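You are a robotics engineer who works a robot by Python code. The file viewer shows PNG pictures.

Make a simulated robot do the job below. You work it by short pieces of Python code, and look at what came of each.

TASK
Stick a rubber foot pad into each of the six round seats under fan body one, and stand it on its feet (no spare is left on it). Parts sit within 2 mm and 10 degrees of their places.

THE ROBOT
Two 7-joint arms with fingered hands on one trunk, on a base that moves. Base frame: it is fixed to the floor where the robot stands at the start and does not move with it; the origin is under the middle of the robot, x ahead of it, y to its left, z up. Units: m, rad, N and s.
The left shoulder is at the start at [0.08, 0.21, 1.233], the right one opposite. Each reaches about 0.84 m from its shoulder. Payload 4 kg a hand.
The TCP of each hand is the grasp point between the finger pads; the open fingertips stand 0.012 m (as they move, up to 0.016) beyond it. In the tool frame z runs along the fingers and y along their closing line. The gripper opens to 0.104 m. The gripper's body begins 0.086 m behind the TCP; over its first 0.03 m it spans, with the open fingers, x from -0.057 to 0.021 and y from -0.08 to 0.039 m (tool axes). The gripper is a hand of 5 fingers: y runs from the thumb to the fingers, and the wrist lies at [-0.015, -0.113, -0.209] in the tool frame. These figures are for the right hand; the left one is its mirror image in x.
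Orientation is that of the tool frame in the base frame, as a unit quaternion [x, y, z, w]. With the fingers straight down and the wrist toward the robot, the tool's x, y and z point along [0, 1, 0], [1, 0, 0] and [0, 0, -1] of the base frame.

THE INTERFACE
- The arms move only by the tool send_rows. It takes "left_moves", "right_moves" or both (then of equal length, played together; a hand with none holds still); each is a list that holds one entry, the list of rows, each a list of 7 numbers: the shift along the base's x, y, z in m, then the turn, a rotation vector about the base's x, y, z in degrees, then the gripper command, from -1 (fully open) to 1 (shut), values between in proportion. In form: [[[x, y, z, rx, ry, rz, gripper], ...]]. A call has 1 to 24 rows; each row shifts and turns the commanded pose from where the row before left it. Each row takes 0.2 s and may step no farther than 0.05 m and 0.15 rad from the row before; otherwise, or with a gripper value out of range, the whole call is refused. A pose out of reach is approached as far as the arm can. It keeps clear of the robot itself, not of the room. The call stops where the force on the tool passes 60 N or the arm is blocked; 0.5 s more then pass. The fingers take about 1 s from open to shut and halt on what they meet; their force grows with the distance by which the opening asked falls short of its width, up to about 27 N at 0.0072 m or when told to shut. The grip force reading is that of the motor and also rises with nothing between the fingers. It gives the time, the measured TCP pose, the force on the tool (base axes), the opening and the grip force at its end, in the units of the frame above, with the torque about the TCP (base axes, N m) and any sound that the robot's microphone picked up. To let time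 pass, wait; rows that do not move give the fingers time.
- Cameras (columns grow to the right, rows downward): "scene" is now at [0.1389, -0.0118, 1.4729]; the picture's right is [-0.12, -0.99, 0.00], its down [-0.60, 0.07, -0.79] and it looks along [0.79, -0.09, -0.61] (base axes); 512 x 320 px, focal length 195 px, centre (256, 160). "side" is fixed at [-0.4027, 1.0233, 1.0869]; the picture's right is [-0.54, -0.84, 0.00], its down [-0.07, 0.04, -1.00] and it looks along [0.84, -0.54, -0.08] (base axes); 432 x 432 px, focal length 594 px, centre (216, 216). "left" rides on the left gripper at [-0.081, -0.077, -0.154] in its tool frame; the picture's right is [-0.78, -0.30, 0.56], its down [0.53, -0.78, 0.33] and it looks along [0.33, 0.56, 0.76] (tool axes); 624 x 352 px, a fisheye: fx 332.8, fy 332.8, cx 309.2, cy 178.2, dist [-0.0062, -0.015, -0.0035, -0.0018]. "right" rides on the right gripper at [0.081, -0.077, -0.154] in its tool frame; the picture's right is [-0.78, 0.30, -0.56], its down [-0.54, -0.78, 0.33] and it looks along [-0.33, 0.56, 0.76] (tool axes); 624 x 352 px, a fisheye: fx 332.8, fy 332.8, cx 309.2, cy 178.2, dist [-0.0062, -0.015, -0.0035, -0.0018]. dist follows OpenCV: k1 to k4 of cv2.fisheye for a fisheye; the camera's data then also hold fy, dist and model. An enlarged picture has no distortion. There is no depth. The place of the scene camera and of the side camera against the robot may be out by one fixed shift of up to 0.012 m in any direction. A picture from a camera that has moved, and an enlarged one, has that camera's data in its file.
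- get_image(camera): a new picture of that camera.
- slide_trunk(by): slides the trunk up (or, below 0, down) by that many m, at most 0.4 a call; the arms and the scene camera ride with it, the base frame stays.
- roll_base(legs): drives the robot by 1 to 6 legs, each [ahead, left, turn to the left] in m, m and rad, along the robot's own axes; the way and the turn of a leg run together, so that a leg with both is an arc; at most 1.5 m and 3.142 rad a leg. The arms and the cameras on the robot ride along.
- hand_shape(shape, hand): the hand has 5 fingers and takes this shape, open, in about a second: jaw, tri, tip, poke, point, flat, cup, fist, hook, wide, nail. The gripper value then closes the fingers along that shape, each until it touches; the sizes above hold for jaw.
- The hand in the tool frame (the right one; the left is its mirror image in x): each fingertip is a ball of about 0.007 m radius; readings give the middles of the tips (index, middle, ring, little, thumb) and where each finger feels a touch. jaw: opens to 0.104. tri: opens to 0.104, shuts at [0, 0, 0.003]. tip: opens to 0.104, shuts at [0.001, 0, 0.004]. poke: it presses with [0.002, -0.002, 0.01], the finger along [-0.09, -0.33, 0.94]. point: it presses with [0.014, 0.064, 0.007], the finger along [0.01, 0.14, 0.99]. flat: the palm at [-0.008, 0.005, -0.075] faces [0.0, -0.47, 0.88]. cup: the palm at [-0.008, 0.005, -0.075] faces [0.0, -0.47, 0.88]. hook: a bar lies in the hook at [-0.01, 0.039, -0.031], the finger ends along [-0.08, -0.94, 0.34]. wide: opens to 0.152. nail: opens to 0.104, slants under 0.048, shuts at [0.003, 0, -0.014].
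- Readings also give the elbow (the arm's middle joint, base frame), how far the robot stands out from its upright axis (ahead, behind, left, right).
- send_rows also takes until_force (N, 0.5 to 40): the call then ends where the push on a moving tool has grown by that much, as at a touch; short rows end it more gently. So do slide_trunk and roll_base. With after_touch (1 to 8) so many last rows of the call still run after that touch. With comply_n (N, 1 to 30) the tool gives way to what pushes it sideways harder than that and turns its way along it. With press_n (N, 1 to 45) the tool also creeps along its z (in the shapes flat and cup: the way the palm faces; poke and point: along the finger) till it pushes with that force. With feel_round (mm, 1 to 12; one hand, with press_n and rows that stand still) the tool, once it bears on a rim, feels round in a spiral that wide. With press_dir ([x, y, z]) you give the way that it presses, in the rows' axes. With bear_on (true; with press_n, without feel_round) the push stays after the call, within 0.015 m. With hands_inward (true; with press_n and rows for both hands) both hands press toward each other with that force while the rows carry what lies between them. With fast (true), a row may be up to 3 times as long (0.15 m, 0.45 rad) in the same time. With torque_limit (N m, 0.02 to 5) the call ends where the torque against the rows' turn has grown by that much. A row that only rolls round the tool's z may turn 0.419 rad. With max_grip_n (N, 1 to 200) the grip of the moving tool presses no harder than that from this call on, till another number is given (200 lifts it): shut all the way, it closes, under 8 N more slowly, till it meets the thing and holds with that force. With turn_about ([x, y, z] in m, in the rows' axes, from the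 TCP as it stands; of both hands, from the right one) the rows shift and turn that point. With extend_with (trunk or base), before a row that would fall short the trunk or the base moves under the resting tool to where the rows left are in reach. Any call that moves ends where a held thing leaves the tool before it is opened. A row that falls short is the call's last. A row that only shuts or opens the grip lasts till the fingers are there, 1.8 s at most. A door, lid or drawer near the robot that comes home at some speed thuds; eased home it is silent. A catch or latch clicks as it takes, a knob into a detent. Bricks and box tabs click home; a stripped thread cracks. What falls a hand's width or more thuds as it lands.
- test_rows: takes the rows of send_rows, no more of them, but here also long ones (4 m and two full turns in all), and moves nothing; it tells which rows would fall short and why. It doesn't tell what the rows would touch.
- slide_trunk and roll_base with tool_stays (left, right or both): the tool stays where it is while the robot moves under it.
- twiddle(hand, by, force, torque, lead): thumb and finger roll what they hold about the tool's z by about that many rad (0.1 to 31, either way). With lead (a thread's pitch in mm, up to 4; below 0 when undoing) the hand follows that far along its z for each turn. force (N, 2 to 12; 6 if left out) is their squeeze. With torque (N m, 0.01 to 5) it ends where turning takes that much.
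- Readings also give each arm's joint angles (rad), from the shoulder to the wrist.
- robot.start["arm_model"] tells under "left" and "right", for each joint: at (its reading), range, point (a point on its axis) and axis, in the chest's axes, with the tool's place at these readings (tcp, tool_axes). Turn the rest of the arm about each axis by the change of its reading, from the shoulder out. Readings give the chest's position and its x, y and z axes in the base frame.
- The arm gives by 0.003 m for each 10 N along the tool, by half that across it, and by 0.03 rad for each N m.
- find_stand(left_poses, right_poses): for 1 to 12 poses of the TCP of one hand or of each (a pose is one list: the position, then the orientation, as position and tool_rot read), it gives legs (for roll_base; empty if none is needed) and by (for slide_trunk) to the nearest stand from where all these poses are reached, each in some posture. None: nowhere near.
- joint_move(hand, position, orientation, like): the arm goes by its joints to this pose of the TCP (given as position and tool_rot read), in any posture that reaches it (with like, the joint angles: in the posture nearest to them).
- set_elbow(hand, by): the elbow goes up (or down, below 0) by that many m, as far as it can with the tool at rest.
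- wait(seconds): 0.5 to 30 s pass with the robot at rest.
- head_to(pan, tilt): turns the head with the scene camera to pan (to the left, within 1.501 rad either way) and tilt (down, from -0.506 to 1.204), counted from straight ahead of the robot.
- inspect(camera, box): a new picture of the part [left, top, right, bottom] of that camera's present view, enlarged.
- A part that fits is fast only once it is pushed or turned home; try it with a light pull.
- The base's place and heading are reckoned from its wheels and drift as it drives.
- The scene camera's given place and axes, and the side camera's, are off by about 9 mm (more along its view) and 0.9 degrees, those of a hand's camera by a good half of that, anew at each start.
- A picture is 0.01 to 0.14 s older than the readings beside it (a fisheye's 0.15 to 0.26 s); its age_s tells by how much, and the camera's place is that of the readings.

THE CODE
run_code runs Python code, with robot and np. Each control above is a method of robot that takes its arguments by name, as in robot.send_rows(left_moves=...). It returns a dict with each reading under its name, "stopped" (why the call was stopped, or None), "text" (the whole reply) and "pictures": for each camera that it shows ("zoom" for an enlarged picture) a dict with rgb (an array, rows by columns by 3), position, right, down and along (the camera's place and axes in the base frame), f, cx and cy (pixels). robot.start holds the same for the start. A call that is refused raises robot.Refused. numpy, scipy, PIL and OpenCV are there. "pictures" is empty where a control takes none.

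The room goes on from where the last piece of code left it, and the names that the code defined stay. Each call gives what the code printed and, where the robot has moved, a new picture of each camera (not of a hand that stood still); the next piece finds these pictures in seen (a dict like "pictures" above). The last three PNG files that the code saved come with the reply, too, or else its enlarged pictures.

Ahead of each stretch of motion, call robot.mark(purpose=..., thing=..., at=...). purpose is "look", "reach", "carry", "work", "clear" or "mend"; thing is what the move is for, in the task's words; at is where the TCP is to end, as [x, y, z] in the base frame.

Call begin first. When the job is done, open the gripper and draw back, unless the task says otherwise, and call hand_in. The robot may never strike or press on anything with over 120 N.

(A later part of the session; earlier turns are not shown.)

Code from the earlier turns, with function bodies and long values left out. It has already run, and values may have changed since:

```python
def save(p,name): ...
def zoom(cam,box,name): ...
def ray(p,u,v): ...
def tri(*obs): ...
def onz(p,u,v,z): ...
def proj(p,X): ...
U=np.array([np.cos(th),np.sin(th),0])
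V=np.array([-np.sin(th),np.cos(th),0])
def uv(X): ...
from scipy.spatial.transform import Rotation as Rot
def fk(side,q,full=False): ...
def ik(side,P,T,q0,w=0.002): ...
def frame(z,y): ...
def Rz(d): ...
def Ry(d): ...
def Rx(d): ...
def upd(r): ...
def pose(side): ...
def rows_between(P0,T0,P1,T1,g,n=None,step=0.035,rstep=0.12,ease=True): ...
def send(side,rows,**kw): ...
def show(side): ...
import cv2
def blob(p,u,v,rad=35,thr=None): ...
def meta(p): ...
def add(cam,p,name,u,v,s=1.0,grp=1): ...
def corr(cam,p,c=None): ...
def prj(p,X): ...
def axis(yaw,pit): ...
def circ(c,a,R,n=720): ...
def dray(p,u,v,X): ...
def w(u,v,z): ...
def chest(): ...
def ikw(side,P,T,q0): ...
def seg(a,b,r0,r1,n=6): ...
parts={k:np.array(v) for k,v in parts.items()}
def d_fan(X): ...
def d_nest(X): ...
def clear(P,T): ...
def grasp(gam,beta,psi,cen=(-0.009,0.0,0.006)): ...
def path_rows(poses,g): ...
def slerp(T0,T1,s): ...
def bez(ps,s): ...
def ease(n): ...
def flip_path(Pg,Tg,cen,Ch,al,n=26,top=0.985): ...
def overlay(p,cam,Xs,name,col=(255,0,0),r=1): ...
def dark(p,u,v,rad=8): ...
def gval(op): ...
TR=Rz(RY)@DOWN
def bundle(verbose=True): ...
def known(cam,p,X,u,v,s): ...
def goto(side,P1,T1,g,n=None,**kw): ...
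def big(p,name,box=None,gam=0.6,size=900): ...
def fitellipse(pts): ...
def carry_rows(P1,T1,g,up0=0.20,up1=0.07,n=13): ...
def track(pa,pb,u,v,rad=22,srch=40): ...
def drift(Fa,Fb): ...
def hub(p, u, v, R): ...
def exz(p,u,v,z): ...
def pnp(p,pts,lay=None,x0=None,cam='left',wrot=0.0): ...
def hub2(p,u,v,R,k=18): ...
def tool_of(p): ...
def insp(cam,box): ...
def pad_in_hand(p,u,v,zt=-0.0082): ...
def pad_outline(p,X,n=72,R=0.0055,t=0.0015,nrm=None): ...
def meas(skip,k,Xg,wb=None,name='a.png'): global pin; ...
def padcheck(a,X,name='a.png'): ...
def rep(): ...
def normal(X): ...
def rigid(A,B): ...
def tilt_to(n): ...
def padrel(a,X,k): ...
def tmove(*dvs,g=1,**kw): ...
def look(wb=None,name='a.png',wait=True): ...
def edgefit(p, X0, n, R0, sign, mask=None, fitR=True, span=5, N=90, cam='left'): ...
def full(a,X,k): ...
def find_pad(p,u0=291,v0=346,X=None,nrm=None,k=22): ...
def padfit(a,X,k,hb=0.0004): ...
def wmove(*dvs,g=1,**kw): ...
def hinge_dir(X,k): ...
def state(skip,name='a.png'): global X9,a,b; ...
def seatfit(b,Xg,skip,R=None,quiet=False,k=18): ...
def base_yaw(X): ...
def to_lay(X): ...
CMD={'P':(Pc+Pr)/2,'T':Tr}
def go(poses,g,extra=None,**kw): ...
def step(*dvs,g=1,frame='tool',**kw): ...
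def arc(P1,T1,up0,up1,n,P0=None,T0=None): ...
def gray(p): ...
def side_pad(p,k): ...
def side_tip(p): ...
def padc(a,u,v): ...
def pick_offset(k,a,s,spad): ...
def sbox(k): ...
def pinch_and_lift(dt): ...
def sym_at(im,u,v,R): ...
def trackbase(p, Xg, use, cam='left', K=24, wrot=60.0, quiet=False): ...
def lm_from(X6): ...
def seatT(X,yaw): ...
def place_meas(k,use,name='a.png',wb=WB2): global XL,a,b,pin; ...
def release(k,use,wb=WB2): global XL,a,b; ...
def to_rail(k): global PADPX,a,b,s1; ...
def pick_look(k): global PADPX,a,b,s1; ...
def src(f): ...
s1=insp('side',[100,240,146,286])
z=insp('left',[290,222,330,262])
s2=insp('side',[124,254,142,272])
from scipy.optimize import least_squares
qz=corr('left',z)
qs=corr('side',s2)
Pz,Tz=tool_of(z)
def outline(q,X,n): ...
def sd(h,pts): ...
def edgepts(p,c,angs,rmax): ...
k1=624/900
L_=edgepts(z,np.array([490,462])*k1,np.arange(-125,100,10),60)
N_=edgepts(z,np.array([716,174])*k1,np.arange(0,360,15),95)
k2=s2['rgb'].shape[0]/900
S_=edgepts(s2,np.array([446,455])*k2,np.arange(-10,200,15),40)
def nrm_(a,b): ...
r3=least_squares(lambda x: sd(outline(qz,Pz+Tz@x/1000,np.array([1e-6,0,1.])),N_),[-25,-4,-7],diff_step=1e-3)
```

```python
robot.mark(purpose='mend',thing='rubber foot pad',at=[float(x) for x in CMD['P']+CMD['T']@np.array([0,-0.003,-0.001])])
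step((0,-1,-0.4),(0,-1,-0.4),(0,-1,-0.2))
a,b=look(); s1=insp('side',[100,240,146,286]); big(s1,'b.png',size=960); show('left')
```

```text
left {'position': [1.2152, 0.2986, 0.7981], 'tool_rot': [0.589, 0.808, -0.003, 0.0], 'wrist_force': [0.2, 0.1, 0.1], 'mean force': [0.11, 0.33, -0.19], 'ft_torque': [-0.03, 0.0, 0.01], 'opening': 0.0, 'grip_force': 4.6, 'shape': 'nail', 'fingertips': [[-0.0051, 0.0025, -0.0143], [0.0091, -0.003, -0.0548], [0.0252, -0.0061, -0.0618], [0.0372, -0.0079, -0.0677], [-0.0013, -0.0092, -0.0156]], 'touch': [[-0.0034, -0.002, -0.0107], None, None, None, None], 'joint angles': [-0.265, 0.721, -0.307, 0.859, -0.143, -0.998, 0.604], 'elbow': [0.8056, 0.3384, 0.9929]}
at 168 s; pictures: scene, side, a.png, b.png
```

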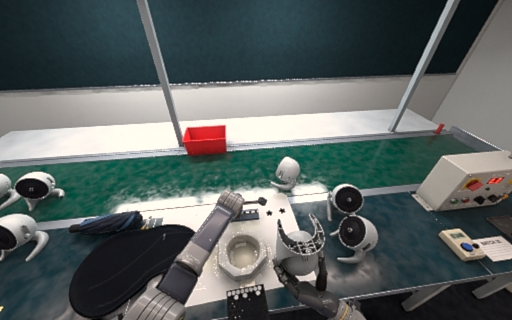

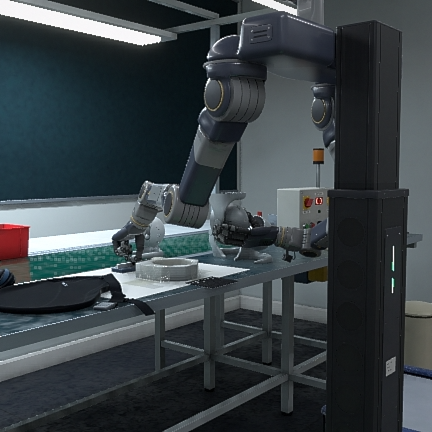

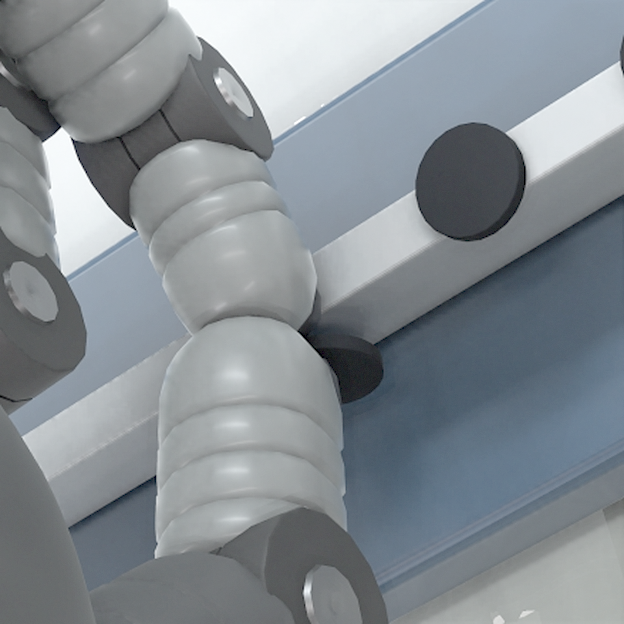

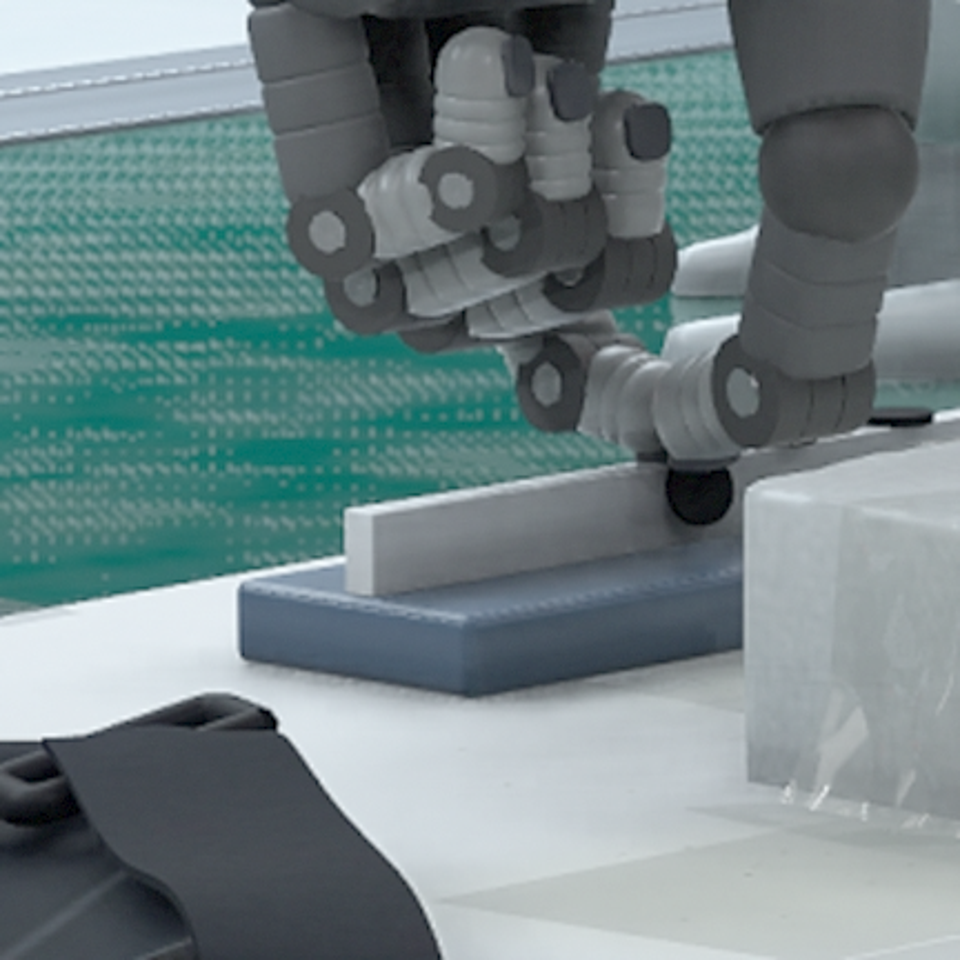

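```python
T=CMD['T'].copy(); ex,ey=T[:,0],T[:,1]; P0_=CMD['P'].copy()
print(uv(P0_), ex)
def pt(dx,dy,z): 
    p=P0_+ex*dx/1000+ey*dy/1000; p[2]=z; return (p,T)
zc=0.7814
ps=[pt(2,-2,0.8005),pt(12,-4,0.8025),pt(32,-5,0.803),pt(58,-6,0.803),pt(82,-8,0.802),pt(98,-10,0.797),pt(104,-12,0.790),pt(105,-12,zc+0.004),pt(105,-9,zc+0.0015),pt(105,-6,zc-0.0002),pt(105,-3,zc-0.0015),pt(105,0,zc-0.003)]
robot.mark(purpose='mend',thing='rubber foot pad',at=[float(x) for x in ps[-1][0]])
r=go(ps,1); print(r['stopped'])
a,b=look(); s1=insp('side',[80,244,126,290]); big(s1,'b.png',size=960); show('left')
```

```text
[ 1.251 -0.093  0.798] [-0.3065  0.9519  0.    ]
None
left {'position': [1.1848, 0.3976, 0.7782], 'tool_rot': [0.589, 0.808, -0.004, 0.001], 'wrist_force': [0.4, 0.3, 0.1], 'mean force': [-0.39, 0.31, 0.14], 'ft_torque': [0.01, -0.03, -0.03], 'opening': 0.0, 'grip_force': 4.0, 'shape': 'nail', 'fingertips': [[-0.0032, 0.0026, -0.0145], [0.0091, -0.003, -0.0548], [0.0252, -0.0061, -0.0618], [0.0372, -0.0079, -0.0677], [-0.0023, -0.0075, -0.0148]], 'joint angles': [-0.052, 0.595, -0.258, 0.979, -0.051, -0.941, 0.335], 'elbow': [0.7689, 0.3683, 0.9724]}
at 171 s; pictures: scene, left, side, a.png, b.png
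```

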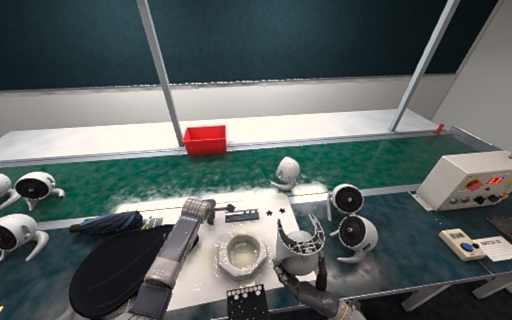

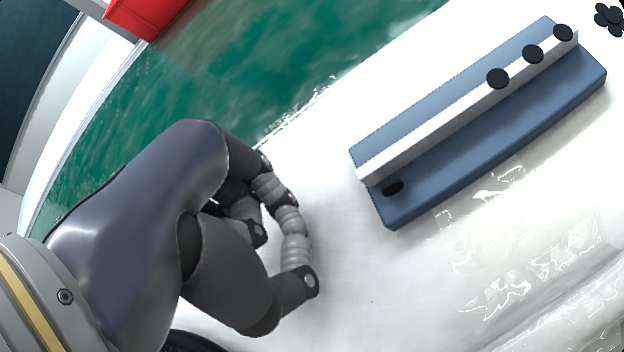

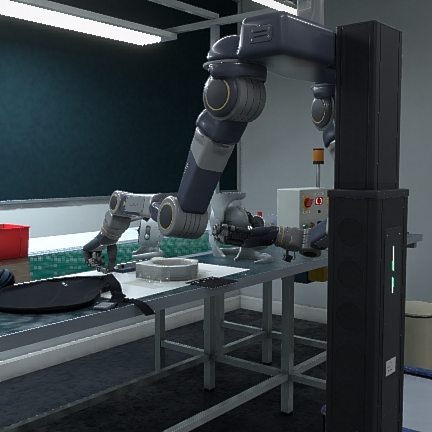

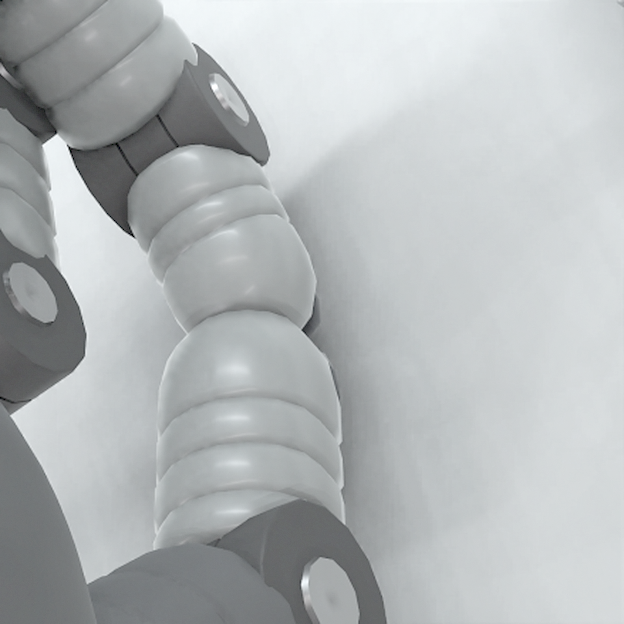

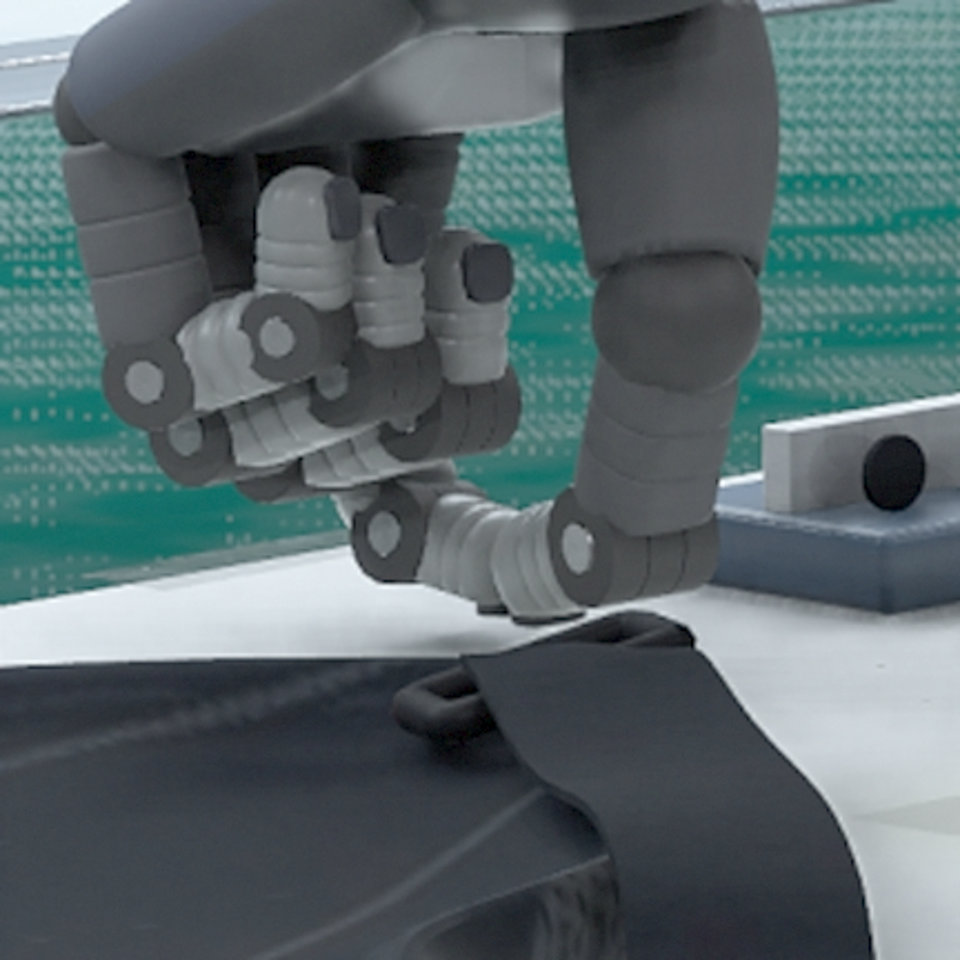

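```python
z=insp('left',[350,140,440,230]); big(z,'a.png',size=900,gam=0.5)
s2=insp('side',[112,252,132,276]); big(s2,'b.png',size=900,gam=0.6)
s3=insp('scene',[205,195,265,235]); big(s3,'c.png',size=900,gam=0.7)
print(z['rgb'].shape,s2['rgb'].shape)
```

```text
(624, 624, 3) (432, 432, 3)
at 171 s; pictures: a.png, b.png, c.png
```

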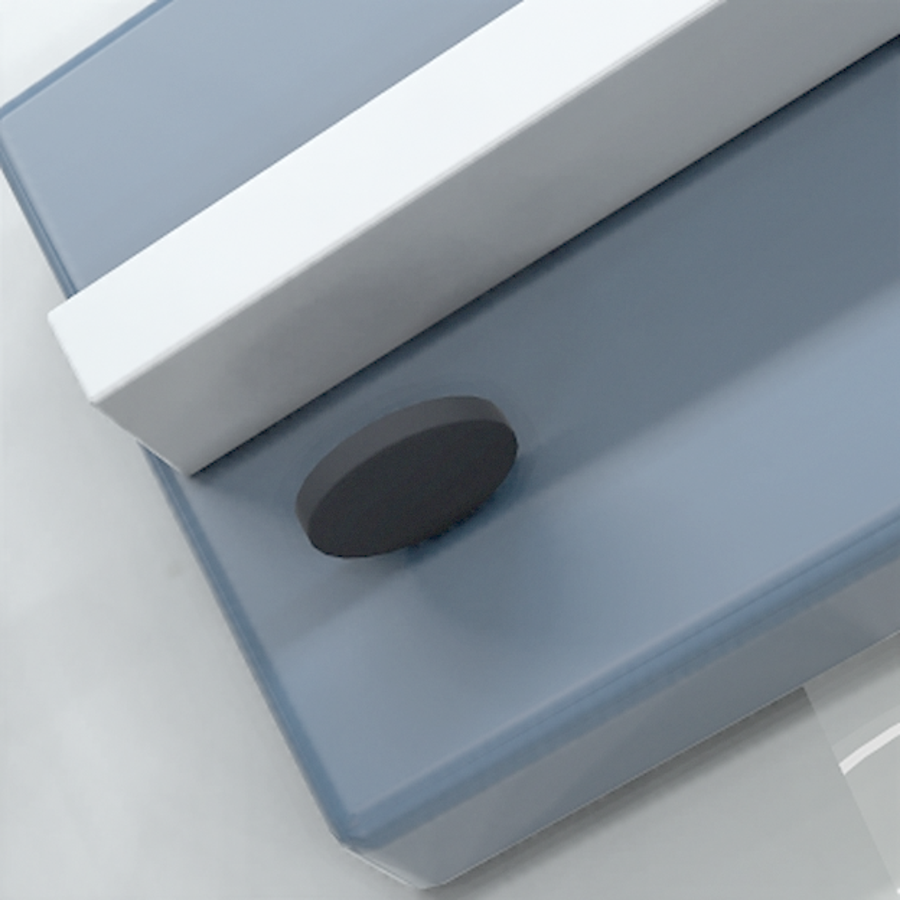

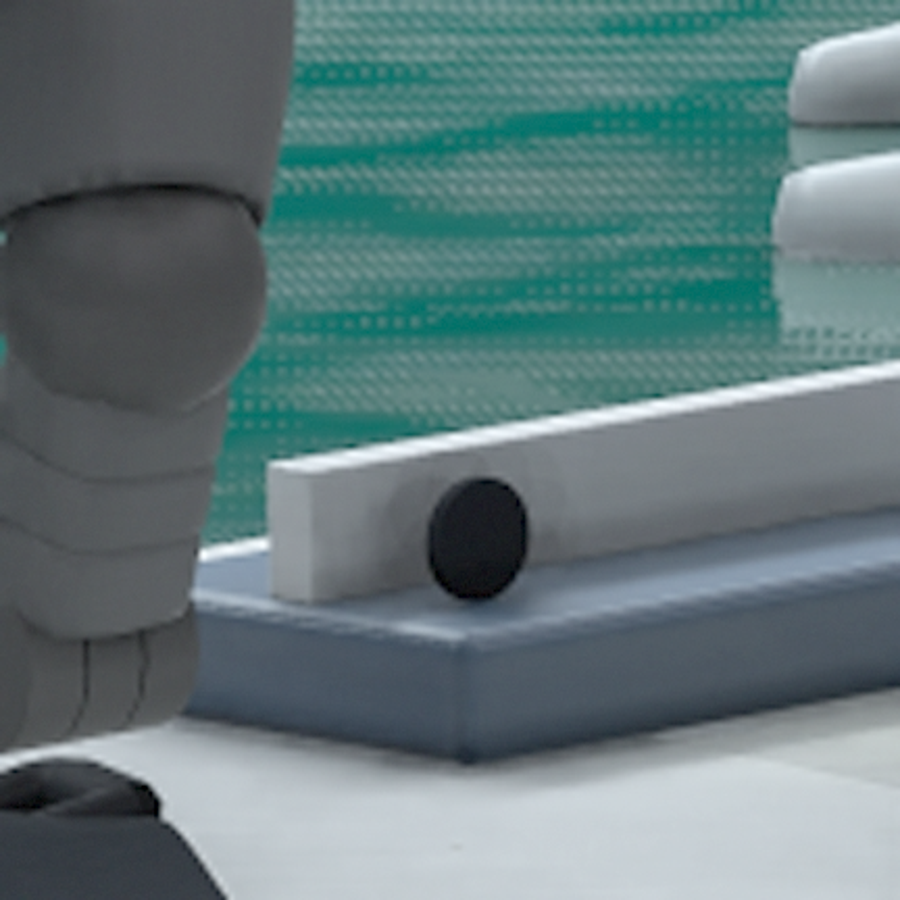

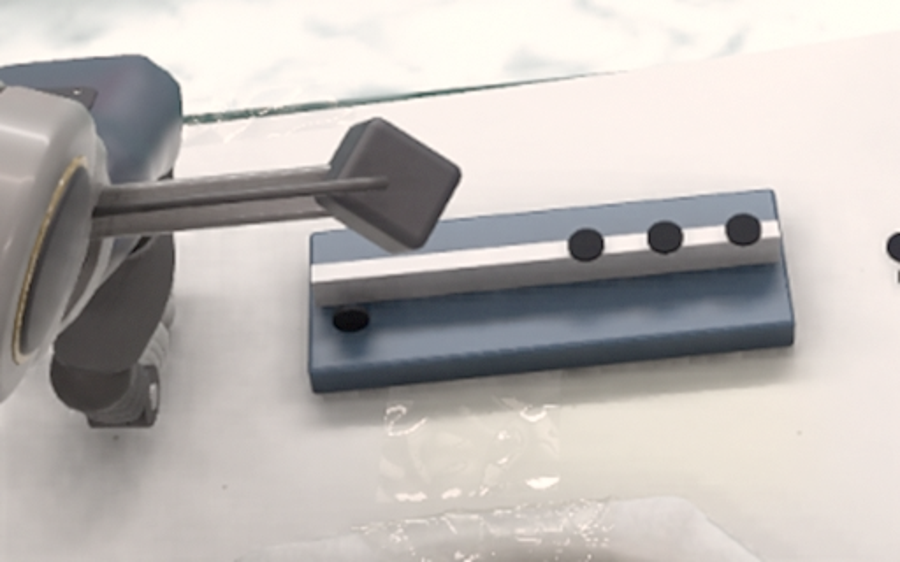

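```python
qz=corr('left',z); qs=corr('side',s2); Pz,Tz=tool_of(z)
k1=624/900; k2=432/900
L_=edgepts(z,np.array([407,476])*k1,np.arange(0,360,10),95)
def hull_c(pts): return (pts.max(0)+pts.min(0))/2
cl=np.array([407,476])*k1; cs=np.array([478,539])*k2
def tri2(a_,b_):
    A=np.zeros((3,3)); y=np.zeros(3)
    for o,d in (a_,b_):
        M=np.eye(3)-np.outer(d,d); A+=M; y+=M@o
    X=np.linalg.solve(A,y); return X,[np.linalg.norm(np.cross(X-o,d)) for o,d in (a_,b_)]
Xp,e=tri2(ray(qz,*cl),ray(qs,*cs)); print('pad',Xp,uv(Xp),e)
lm={'rib near top':((93,403),(314,473)),'rib far top':((48,318),(270,463)),'rib near bot':((193,474),(314,602)),'base corner top':((345,835),(466,643)),'base corner bot':((425,888),(466,765))}
LMK={}
for n,(l,s) in lm.items():
    X_,e=tri2(ray(qz,*(np.array(l)*k1)),ray(qs,*(np.array(s)*k2))); LMK[n]=X_; print(n,(np.array([X_@U,X_@V,X_[2]])*1000).round(1),np.round(e,4))
print('pad uv mm',(np.array([Xp@U,Xp@V,Xp[2]])*1000).round(1))
zb=LMK['rib near bot'][2]
for px in [(193,474),(900,35)]:
    X_=onz(qz,px[0]*k1,px[1]*k1,zb) if True else None
    print((np.array([X_@U,X_@V,X_[2]])*1000).round(1))
print('tool by cam',Pz,'CMD',CMD['P'],Pz-CMD['P'])
# free orientation fit
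f=lambda x: np.r_[sd(outline(qz,Xp+x[:3]/1000,np.array([np.cos(x[3])*np.cos(x[4]-1),np.sin(x[3])*np.cos(x[4]-1),np.sin(x[4]-1)])),L_),5*(x[2]-0.01)]
r=least_squares(f,[0.3,0.3,0.3,np.radians(18),1.0],diff_step=1e-2,loss='soft_l1'); print(r.x[:3],np.degrees(r.x[3]),np.degrees(r.x[4]-1),np.abs(r.fun).mean())
src(parts)
```

```text
pad [1.193  0.3357 0.798 ] [ 1.238 -0.049  0.798] [np.float64(0.0005193786567394368), np.float64(0.0005193786567396315)]
rib near top [1247.6  -38.5  804.5] [0.0003 0.0003]
rib far top [1253.1  -38.4  804.8] [0.0004 0.0004]
rib near bot [1247.6  -38.5  793. ] [0.0006 0.0006]
base corner top [1226.3  -37.1  791.9] [0.0005 0.0005]
base corner bot [1226.   -36.8  781.1] [0.0008 0.0008]
pad uv mm [1238.4  -49.4  798. ]
[1247.1  -39.   793. ]
[1247.1  -80.   793. ]
tool by cam [1.1848 0.3972 0.7791] CMD [1.1859 0.3979 0.7784] [-0.0011 -0.0007  0.0007]
[0.9129 0.0518 0.0068] -16.981711384547918 -110.00177436918634 8.720508168267312
Traceback (most recent call last):
  File "code129", line 25, in <module>
    src(parts)
    ~~~^^^^^^^
  File "code118", line 3, in src
    print(f.__name__, f.__code__.co_varnames, f.__code__.co_names)
          ^^^^^^^^^^
AttributeError: 'dict' object has no attribute '__name__'. Did you mean: '__ne__'?
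at 171 s; pictures: none, as the robot has not moved
```

```python
best=[]
for yw in range(-10,50,2):
    n=np.array([np.cos(np.radians(yw)),np.sin(np.radians(yw)),1e-6])
    r=least_squares(lambda x: sd(outline(qz,Xp+(x-1)/1000,n),L_),[1,1,1.],diff_step=5e-2,loss='soft_l1',max_nfev=20); best.append((round(np.abs(r.fun).mean(),2),yw))
print(sorted(best)[:4])
def Ry_(d): return Rot.from_euler('y',d,degrees=True).as_matrix()
TV=Rot.from_euler('z',-96,degrees=True).as_matrix()@TR
TE=TV@Ry_(28)
print(TV.round(2),TE.round(2))
PC=np.array([-2.8,-3.6,-14.3])/1000
XB=Xp-0.0005*U; XB[2]=0.8018
PE=XB-TE@PC-np.array([-0.0011,-0.0007,0.0007])
ps=arc(PE+[0,0,0.014],TE,np.array([0,0,0.06]),np.array([0,0,0.035]),16)
rows=path_rows([(CMD['P'],CMD['T'])]+ps,gval(0.022)); print(len(rows))
for p,T_ in ps: print(uv(p), np.degrees(Rot.from_matrix(T_@TR.T).magnitude()).round(0))
print(robot.test_rows(left_moves=[rows])['text'])
```

```text
[(np.float64(10.32), 18), (np.float64(10.42), 20), (np.float64(10.62), 16), (np.float64(10.82), 22)]
[[ 0.98  0.21  0.  ]
 [ 0.21 -0.98  0.  ]
 [ 0.    0.   -1.  ]] [[ 0.86  0.21  0.46]
 [ 0.18 -0.98  0.1 ]
 [ 0.47  0.   -0.88]]
16
[1.251 0.012 0.784] 0.0
[1.251 0.01  0.795] 7.0
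[1.251 0.007 0.804] 14.0
[1.25  0.003 0.811] 21.0
[ 1.25  -0.002  0.817] 29.0
[ 1.25  -0.008  0.822] 36.0
[ 1.25  -0.014  0.825] 43.0
[ 1.249 -0.021  0.827] 51.0
[ 1.249 -0.027  0.827] 58.0
[ 1.249 -0.034  0.827] 65.0
[ 1.249 -0.039  0.825] 73.0
[ 1.248 -0.045  0.822] 80.0
[ 1.248 -0.049  0.818] 87.0
[ 1.248 -0.052  0.813] 95.0
[ 1.248 -0.053  0.807] 99.0
[ 1.248 -0.054  0.804] 99.0
every row is in reach
left fingertips at the last pose, as now bent (base frame): [[1.192, 0.329, 0.815], [1.183, 0.334, 0.857], [1.194, 0.338, 0.871], [1.201, 0.341, 0.882], [1.191, 0.34, 0.817]]
at 171 s; pictures: scene, side
```

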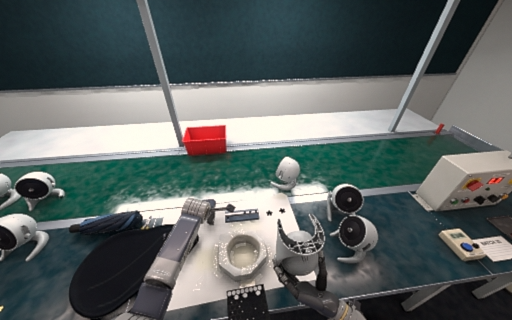

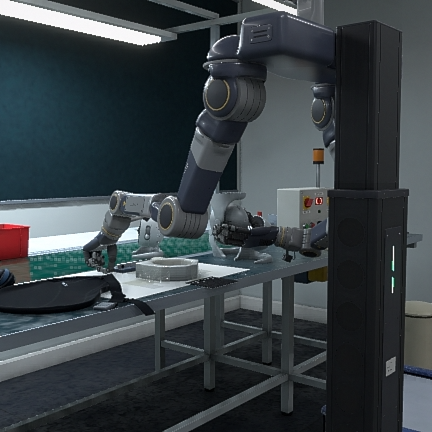

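```python
robot.mark(purpose='mend',thing='rubber foot pad',at=[float(x) for x in PE])
r=go(ps,gval(0.022)); print(r['stopped'])
a,b=look(); s2=insp('side',[106,246,138,278]); big(s2,'b.png',size=900,gam=0.6); show('left')
```

```text
None
left {'position': [1.202, 0.3344, 0.8052], 'tool_rot': [0.966, 0.098, 0.237, -0.026], 'wrist_force': [-0.6, -1.2, 0.3], 'mean force': [0.31, 0.19, 0.33], 'ft_torque': [0.0, -0.03, -0.02], 'opening': 0.0225, 'grip_force': 0.1, 'shape': 'nail', 'fingertips': [[-0.0024, 0.0188, -0.0143], [0.0089, -0.0036, -0.0484], [0.0254, -0.0071, -0.0555], [0.0361, -0.0089, -0.0624], [-0.0022, -0.0187, -0.0155]], 'joint angles': [0.129, 0.754, -0.527, 0.81, 1.03, -1.044, -1.808], 'elbow': [0.794, 0.4136, 1.0016]}
at 175 s; pictures: scene, left, side, a.png, b.png
```

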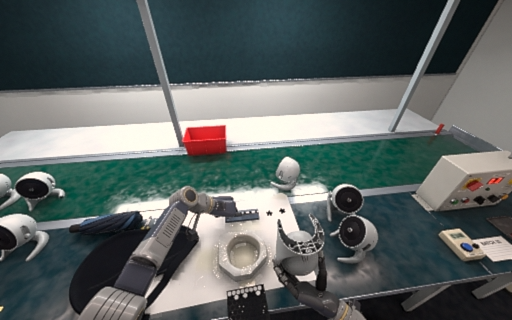

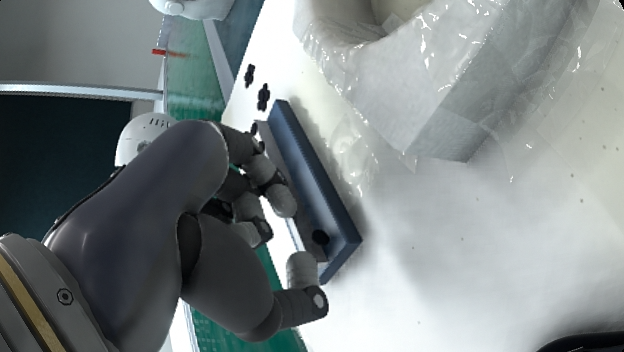

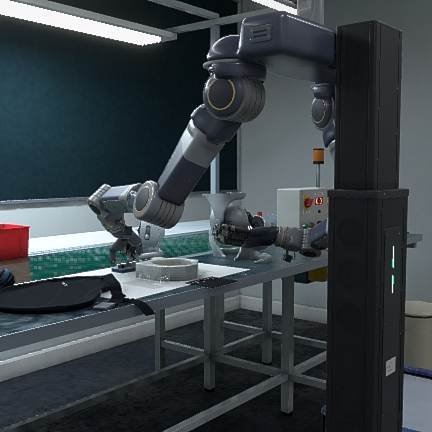

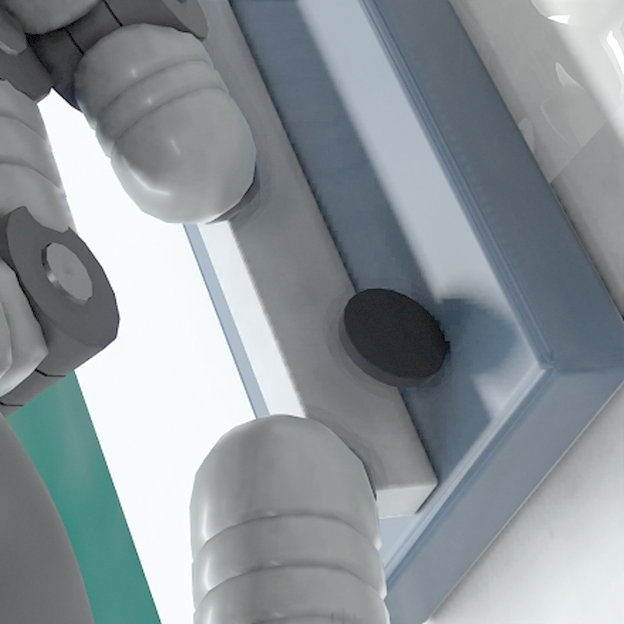

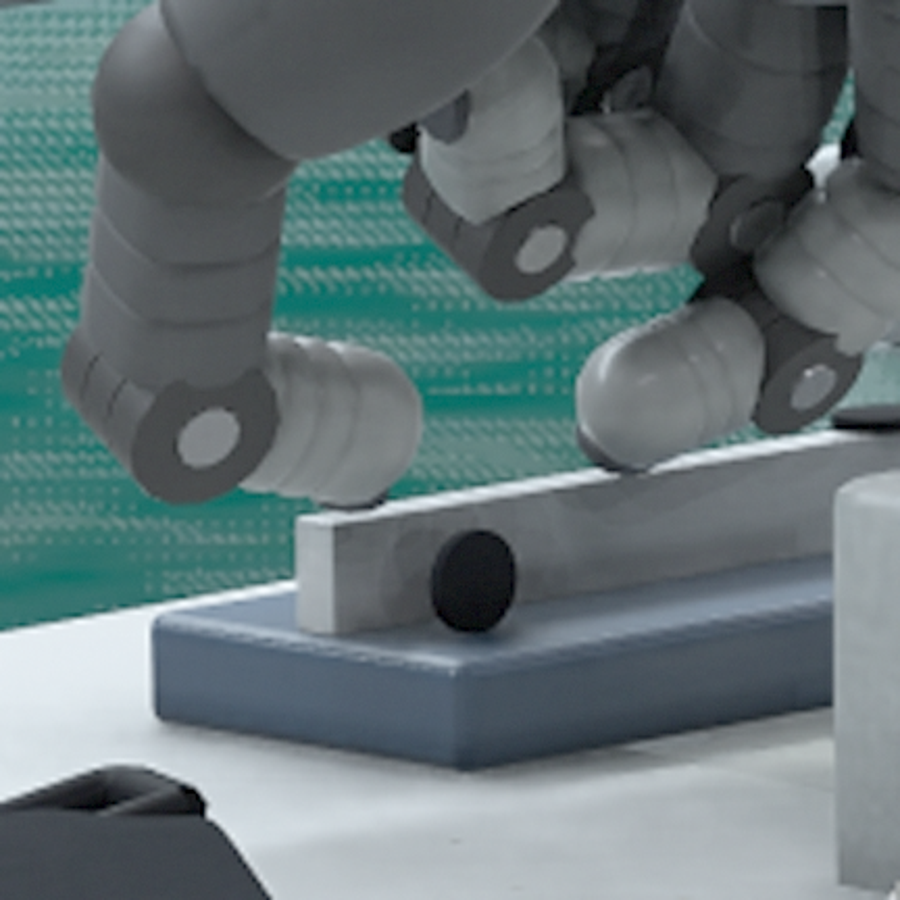

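```python
qa=corr('left',a); qs=corr('side',s2); Pa,Ta=tool_of(a)
def uvm(X_): return (np.array([X_@U,X_@V,X_[2]])*1000).round(1)
res={}
for n,(l,s) in {'idx':((182,150),(641,404)),'thumb':((283,505),(348,428)),'pad':((394,338),(473,581)),'rib bot':((437,483),(333,635))}.items():
    X_,e=tri2(ray(qa,*l),ray(qs,*(np.array(s)*k2))); res[n]=X_; print(n,uvm(X_),np.round(e,4),'tool',(Ta.T@(X_-Pa)*1000).round(1))
mid=(res['idx']+res['thumb'])/2; print('pad-mid',uvm(res['pad']-mid)); print(Pa-CMD['P'])
```

```text
idx [1239.8  -72.7  813.7] [0.0007 0.0007] tool [  1.   20.2 -10.7]
thumb [1238.7  -31.2  817.2] [0.0011 0.0011] tool [ -2.6 -20.8 -16.4]
pad [1239.   -48.   798.6] [0.0009 0.0009] tool [-9.2 -4.2  1.1]
rib bot [1248.1  -36.9  793.7] [0.0009 0.0009] tool [ -4.5 -16.2   9.1]
pad-mid [ -0.3   4.  -16.8]
[-0.0019  0.     -0.    ]
at 175 s; pictures: none, as the robot has not moved
```

```python
Pn=CMD['P'].copy(); sh=-0.0012*U+0.0025*V
r=go([(Pn+sh+[0,0,-0.002],TE),(Pn+sh+[0,0,-0.006],TE),(Pn+sh+[0,0,-0.009],TE),(Pn+sh+[0,0,-0.012],TE)],gval(0.022),until_force=2.5); print(r['stopped'])
a,b=look(); s2=insp('side',[106,246,138,278]); big(s2,'b.png',size=900,gam=0.6); show('left')
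```

```text
None
left {'position': [1.1985, 0.3387, 0.793], 'tool_rot': [0.966, 0.1, 0.238, -0.025], 'wrist_force': [-0.4, 0.3, 0.4], 'mean force': [0.29, -0.15, 0.09], 'ft_torque': [0.03, 0.02, 0.01], 'opening': 0.0225, 'grip_force': 0.1, 'shape': 'nail', 'fingertips': [[-0.0024, 0.0188, -0.0143], [0.0089, -0.0036, -0.0484], [0.0254, -0.0071, -0.0555], [0.0361, -0.0089, -0.0624], [-0.0022, -0.0187, -0.0155]], 'joint angles': [0.129, 0.744, -0.52, 0.782, 1.038, -1.026, -1.845], 'elbow': [0.7926, 0.4146, 0.9975]}
at 177 s; pictures: scene, left, side, a.png, b.png
```

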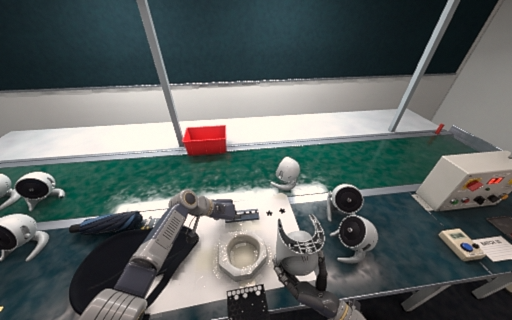

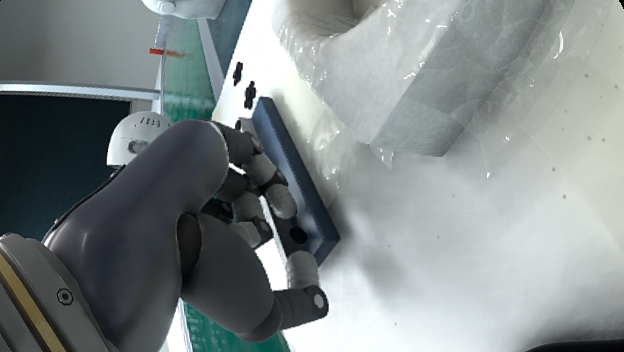

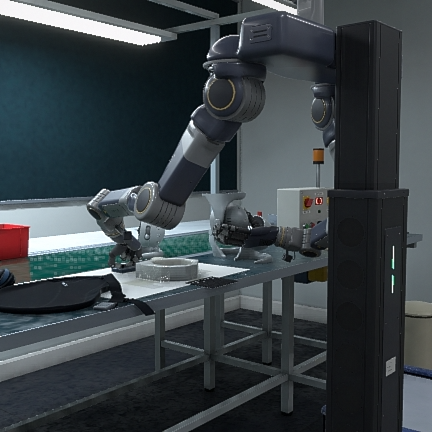

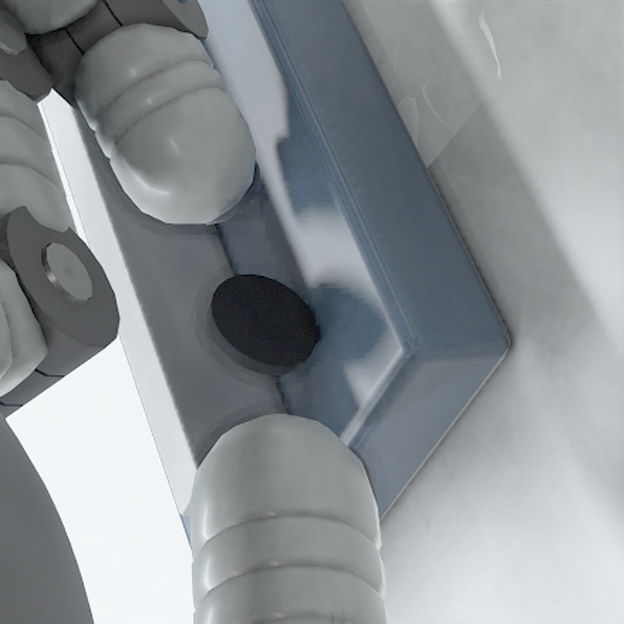

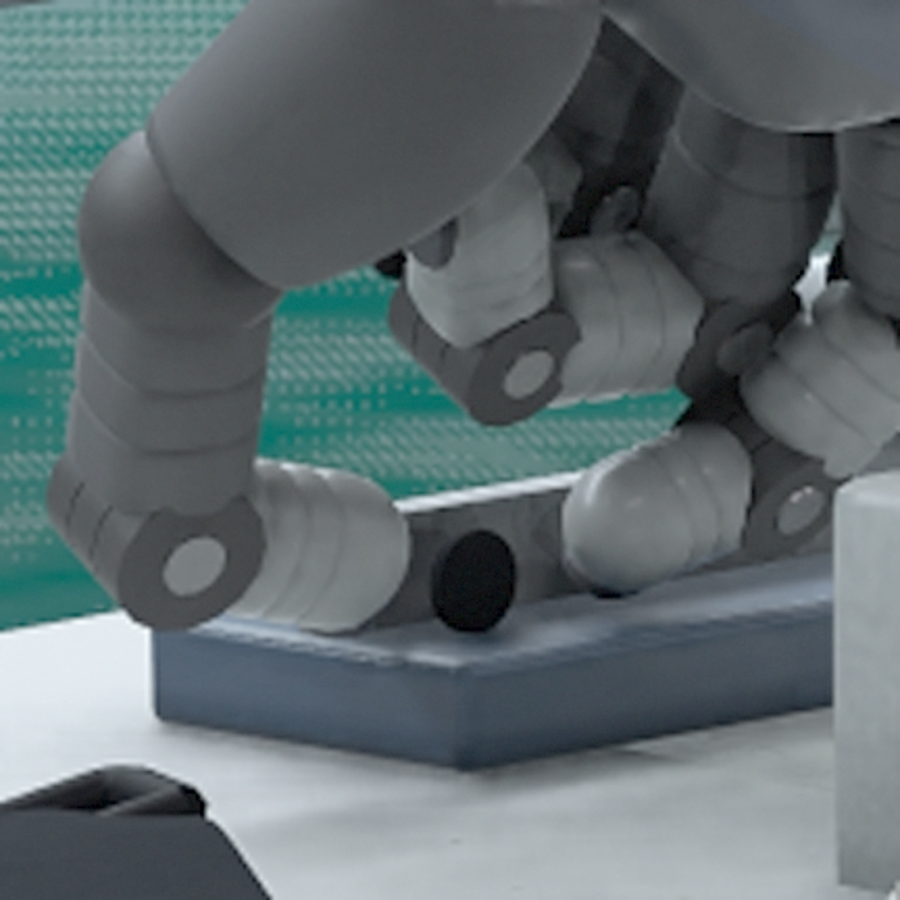

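```python
Pn=CMD['P'].copy()
r=go([(Pn+[0,0,-0.0008]+0.0004*V,TE)],gval(0.022))
r=step((0,0,0),g=1,max_grip_n=4); print(r['stopped'])
a,b=look(); s2=insp('side',[106,246,138,278]); big(s2,'b.png',size=900,gam=0.6); show('left')
```

```text
None
left {'position': [1.1996, 0.3374, 0.7902], 'tool_rot': [0.966, 0.1, 0.238, -0.025], 'wrist_force': [0.2, 0.5, 0.1], 'mean force': [-0.07, -0.06, 0.07], 'ft_torque': [-0.02, 0.0, 0.01], 'opening': 0.0001, 'grip_force': 4.0, 'shape': 'nail', 'fingertips': [[-0.0055, 0.0033, -0.0133], [0.0074, -0.0038, -0.0525], [0.0254, -0.0071, -0.0607], [0.0355, -0.008, -0.0671], [-0.0024, -0.008, -0.0154]], 'joint angles': [0.129, 0.744, -0.52, 0.778, 1.04, -1.025, -1.848], 'elbow': [0.7926, 0.4146, 0.9975]}
at 180 s; pictures: scene, left, side, a.png, b.png
```

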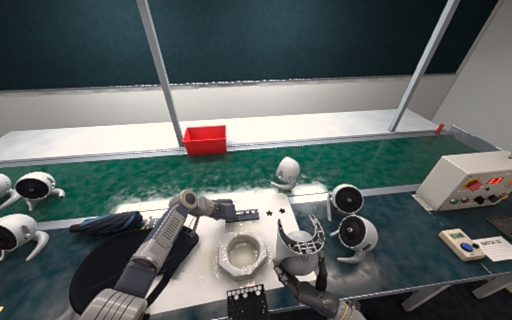

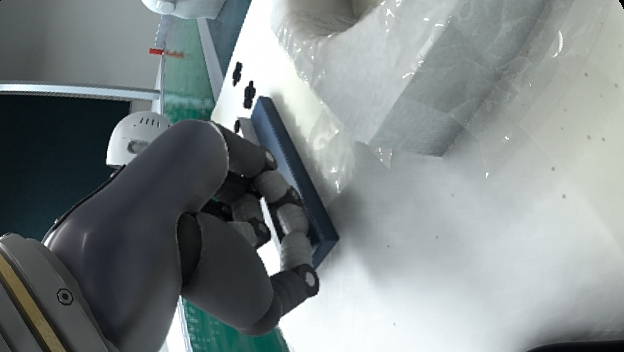

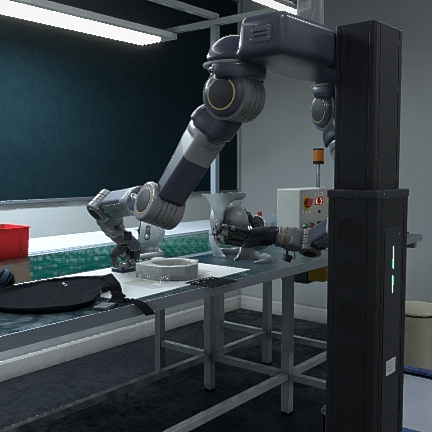

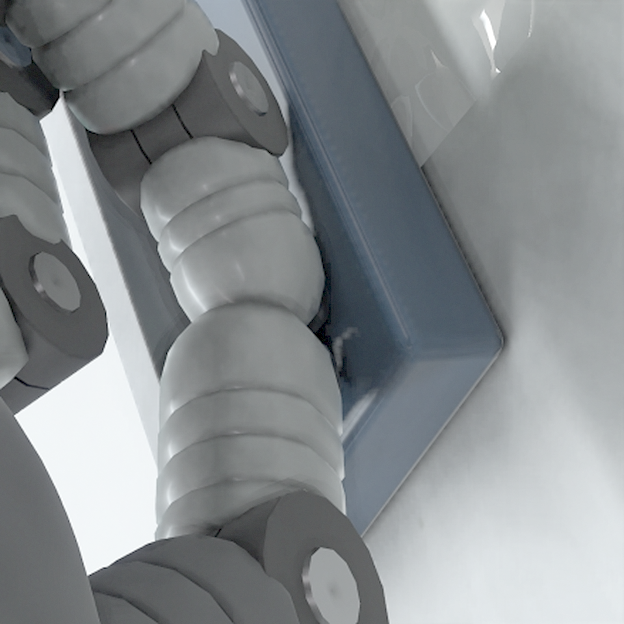

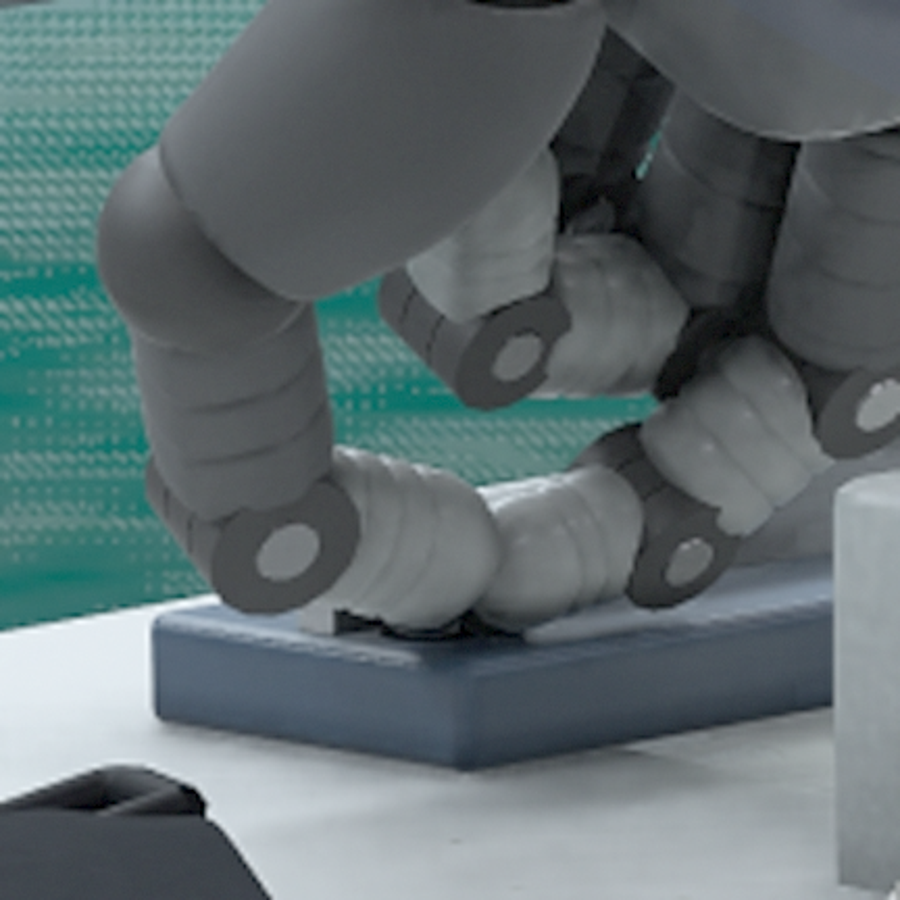

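```python
Pn=CMD['P'].copy()
r=go([(Pn+[0,0,0.003],TE),(Pn+[0,0,0.009],TE)],1)
r=go([(Pn+[0,0,0.015],TE)],gval(0.022))
a,b=look(); s2=insp('side',[106,246,138,278]); big(s2,'b.png',size=900,gam=0.6); show('left')
```

```text
left {'position': [1.2001, 0.3376, 0.8062], 'tool_rot': [0.966, 0.099, 0.236, -0.027], 'wrist_force': [0.5, -0.7, -0.7], 'mean force': [-0.4, -0.09, -0.62], 'ft_torque': [0.0, 0.0, 0.0], 'opening': 0.0215, 'grip_force': 0.1, 'shape': 'nail', 'fingertips': [[-0.002, 0.0182, -0.0135], [0.0079, -0.0045, -0.0476], [0.0247, -0.0074, -0.0558], [0.0368, -0.0082, -0.0613], [-0.0021, -0.0187, -0.0153]], 'joint angles': [0.138, 0.749, -0.524, 0.824, 1.023, -1.056, -1.806], 'elbow': [0.7912, 0.4162, 1.0013]}
at 182 s; pictures: scene, left, side, a.png, b.png
```

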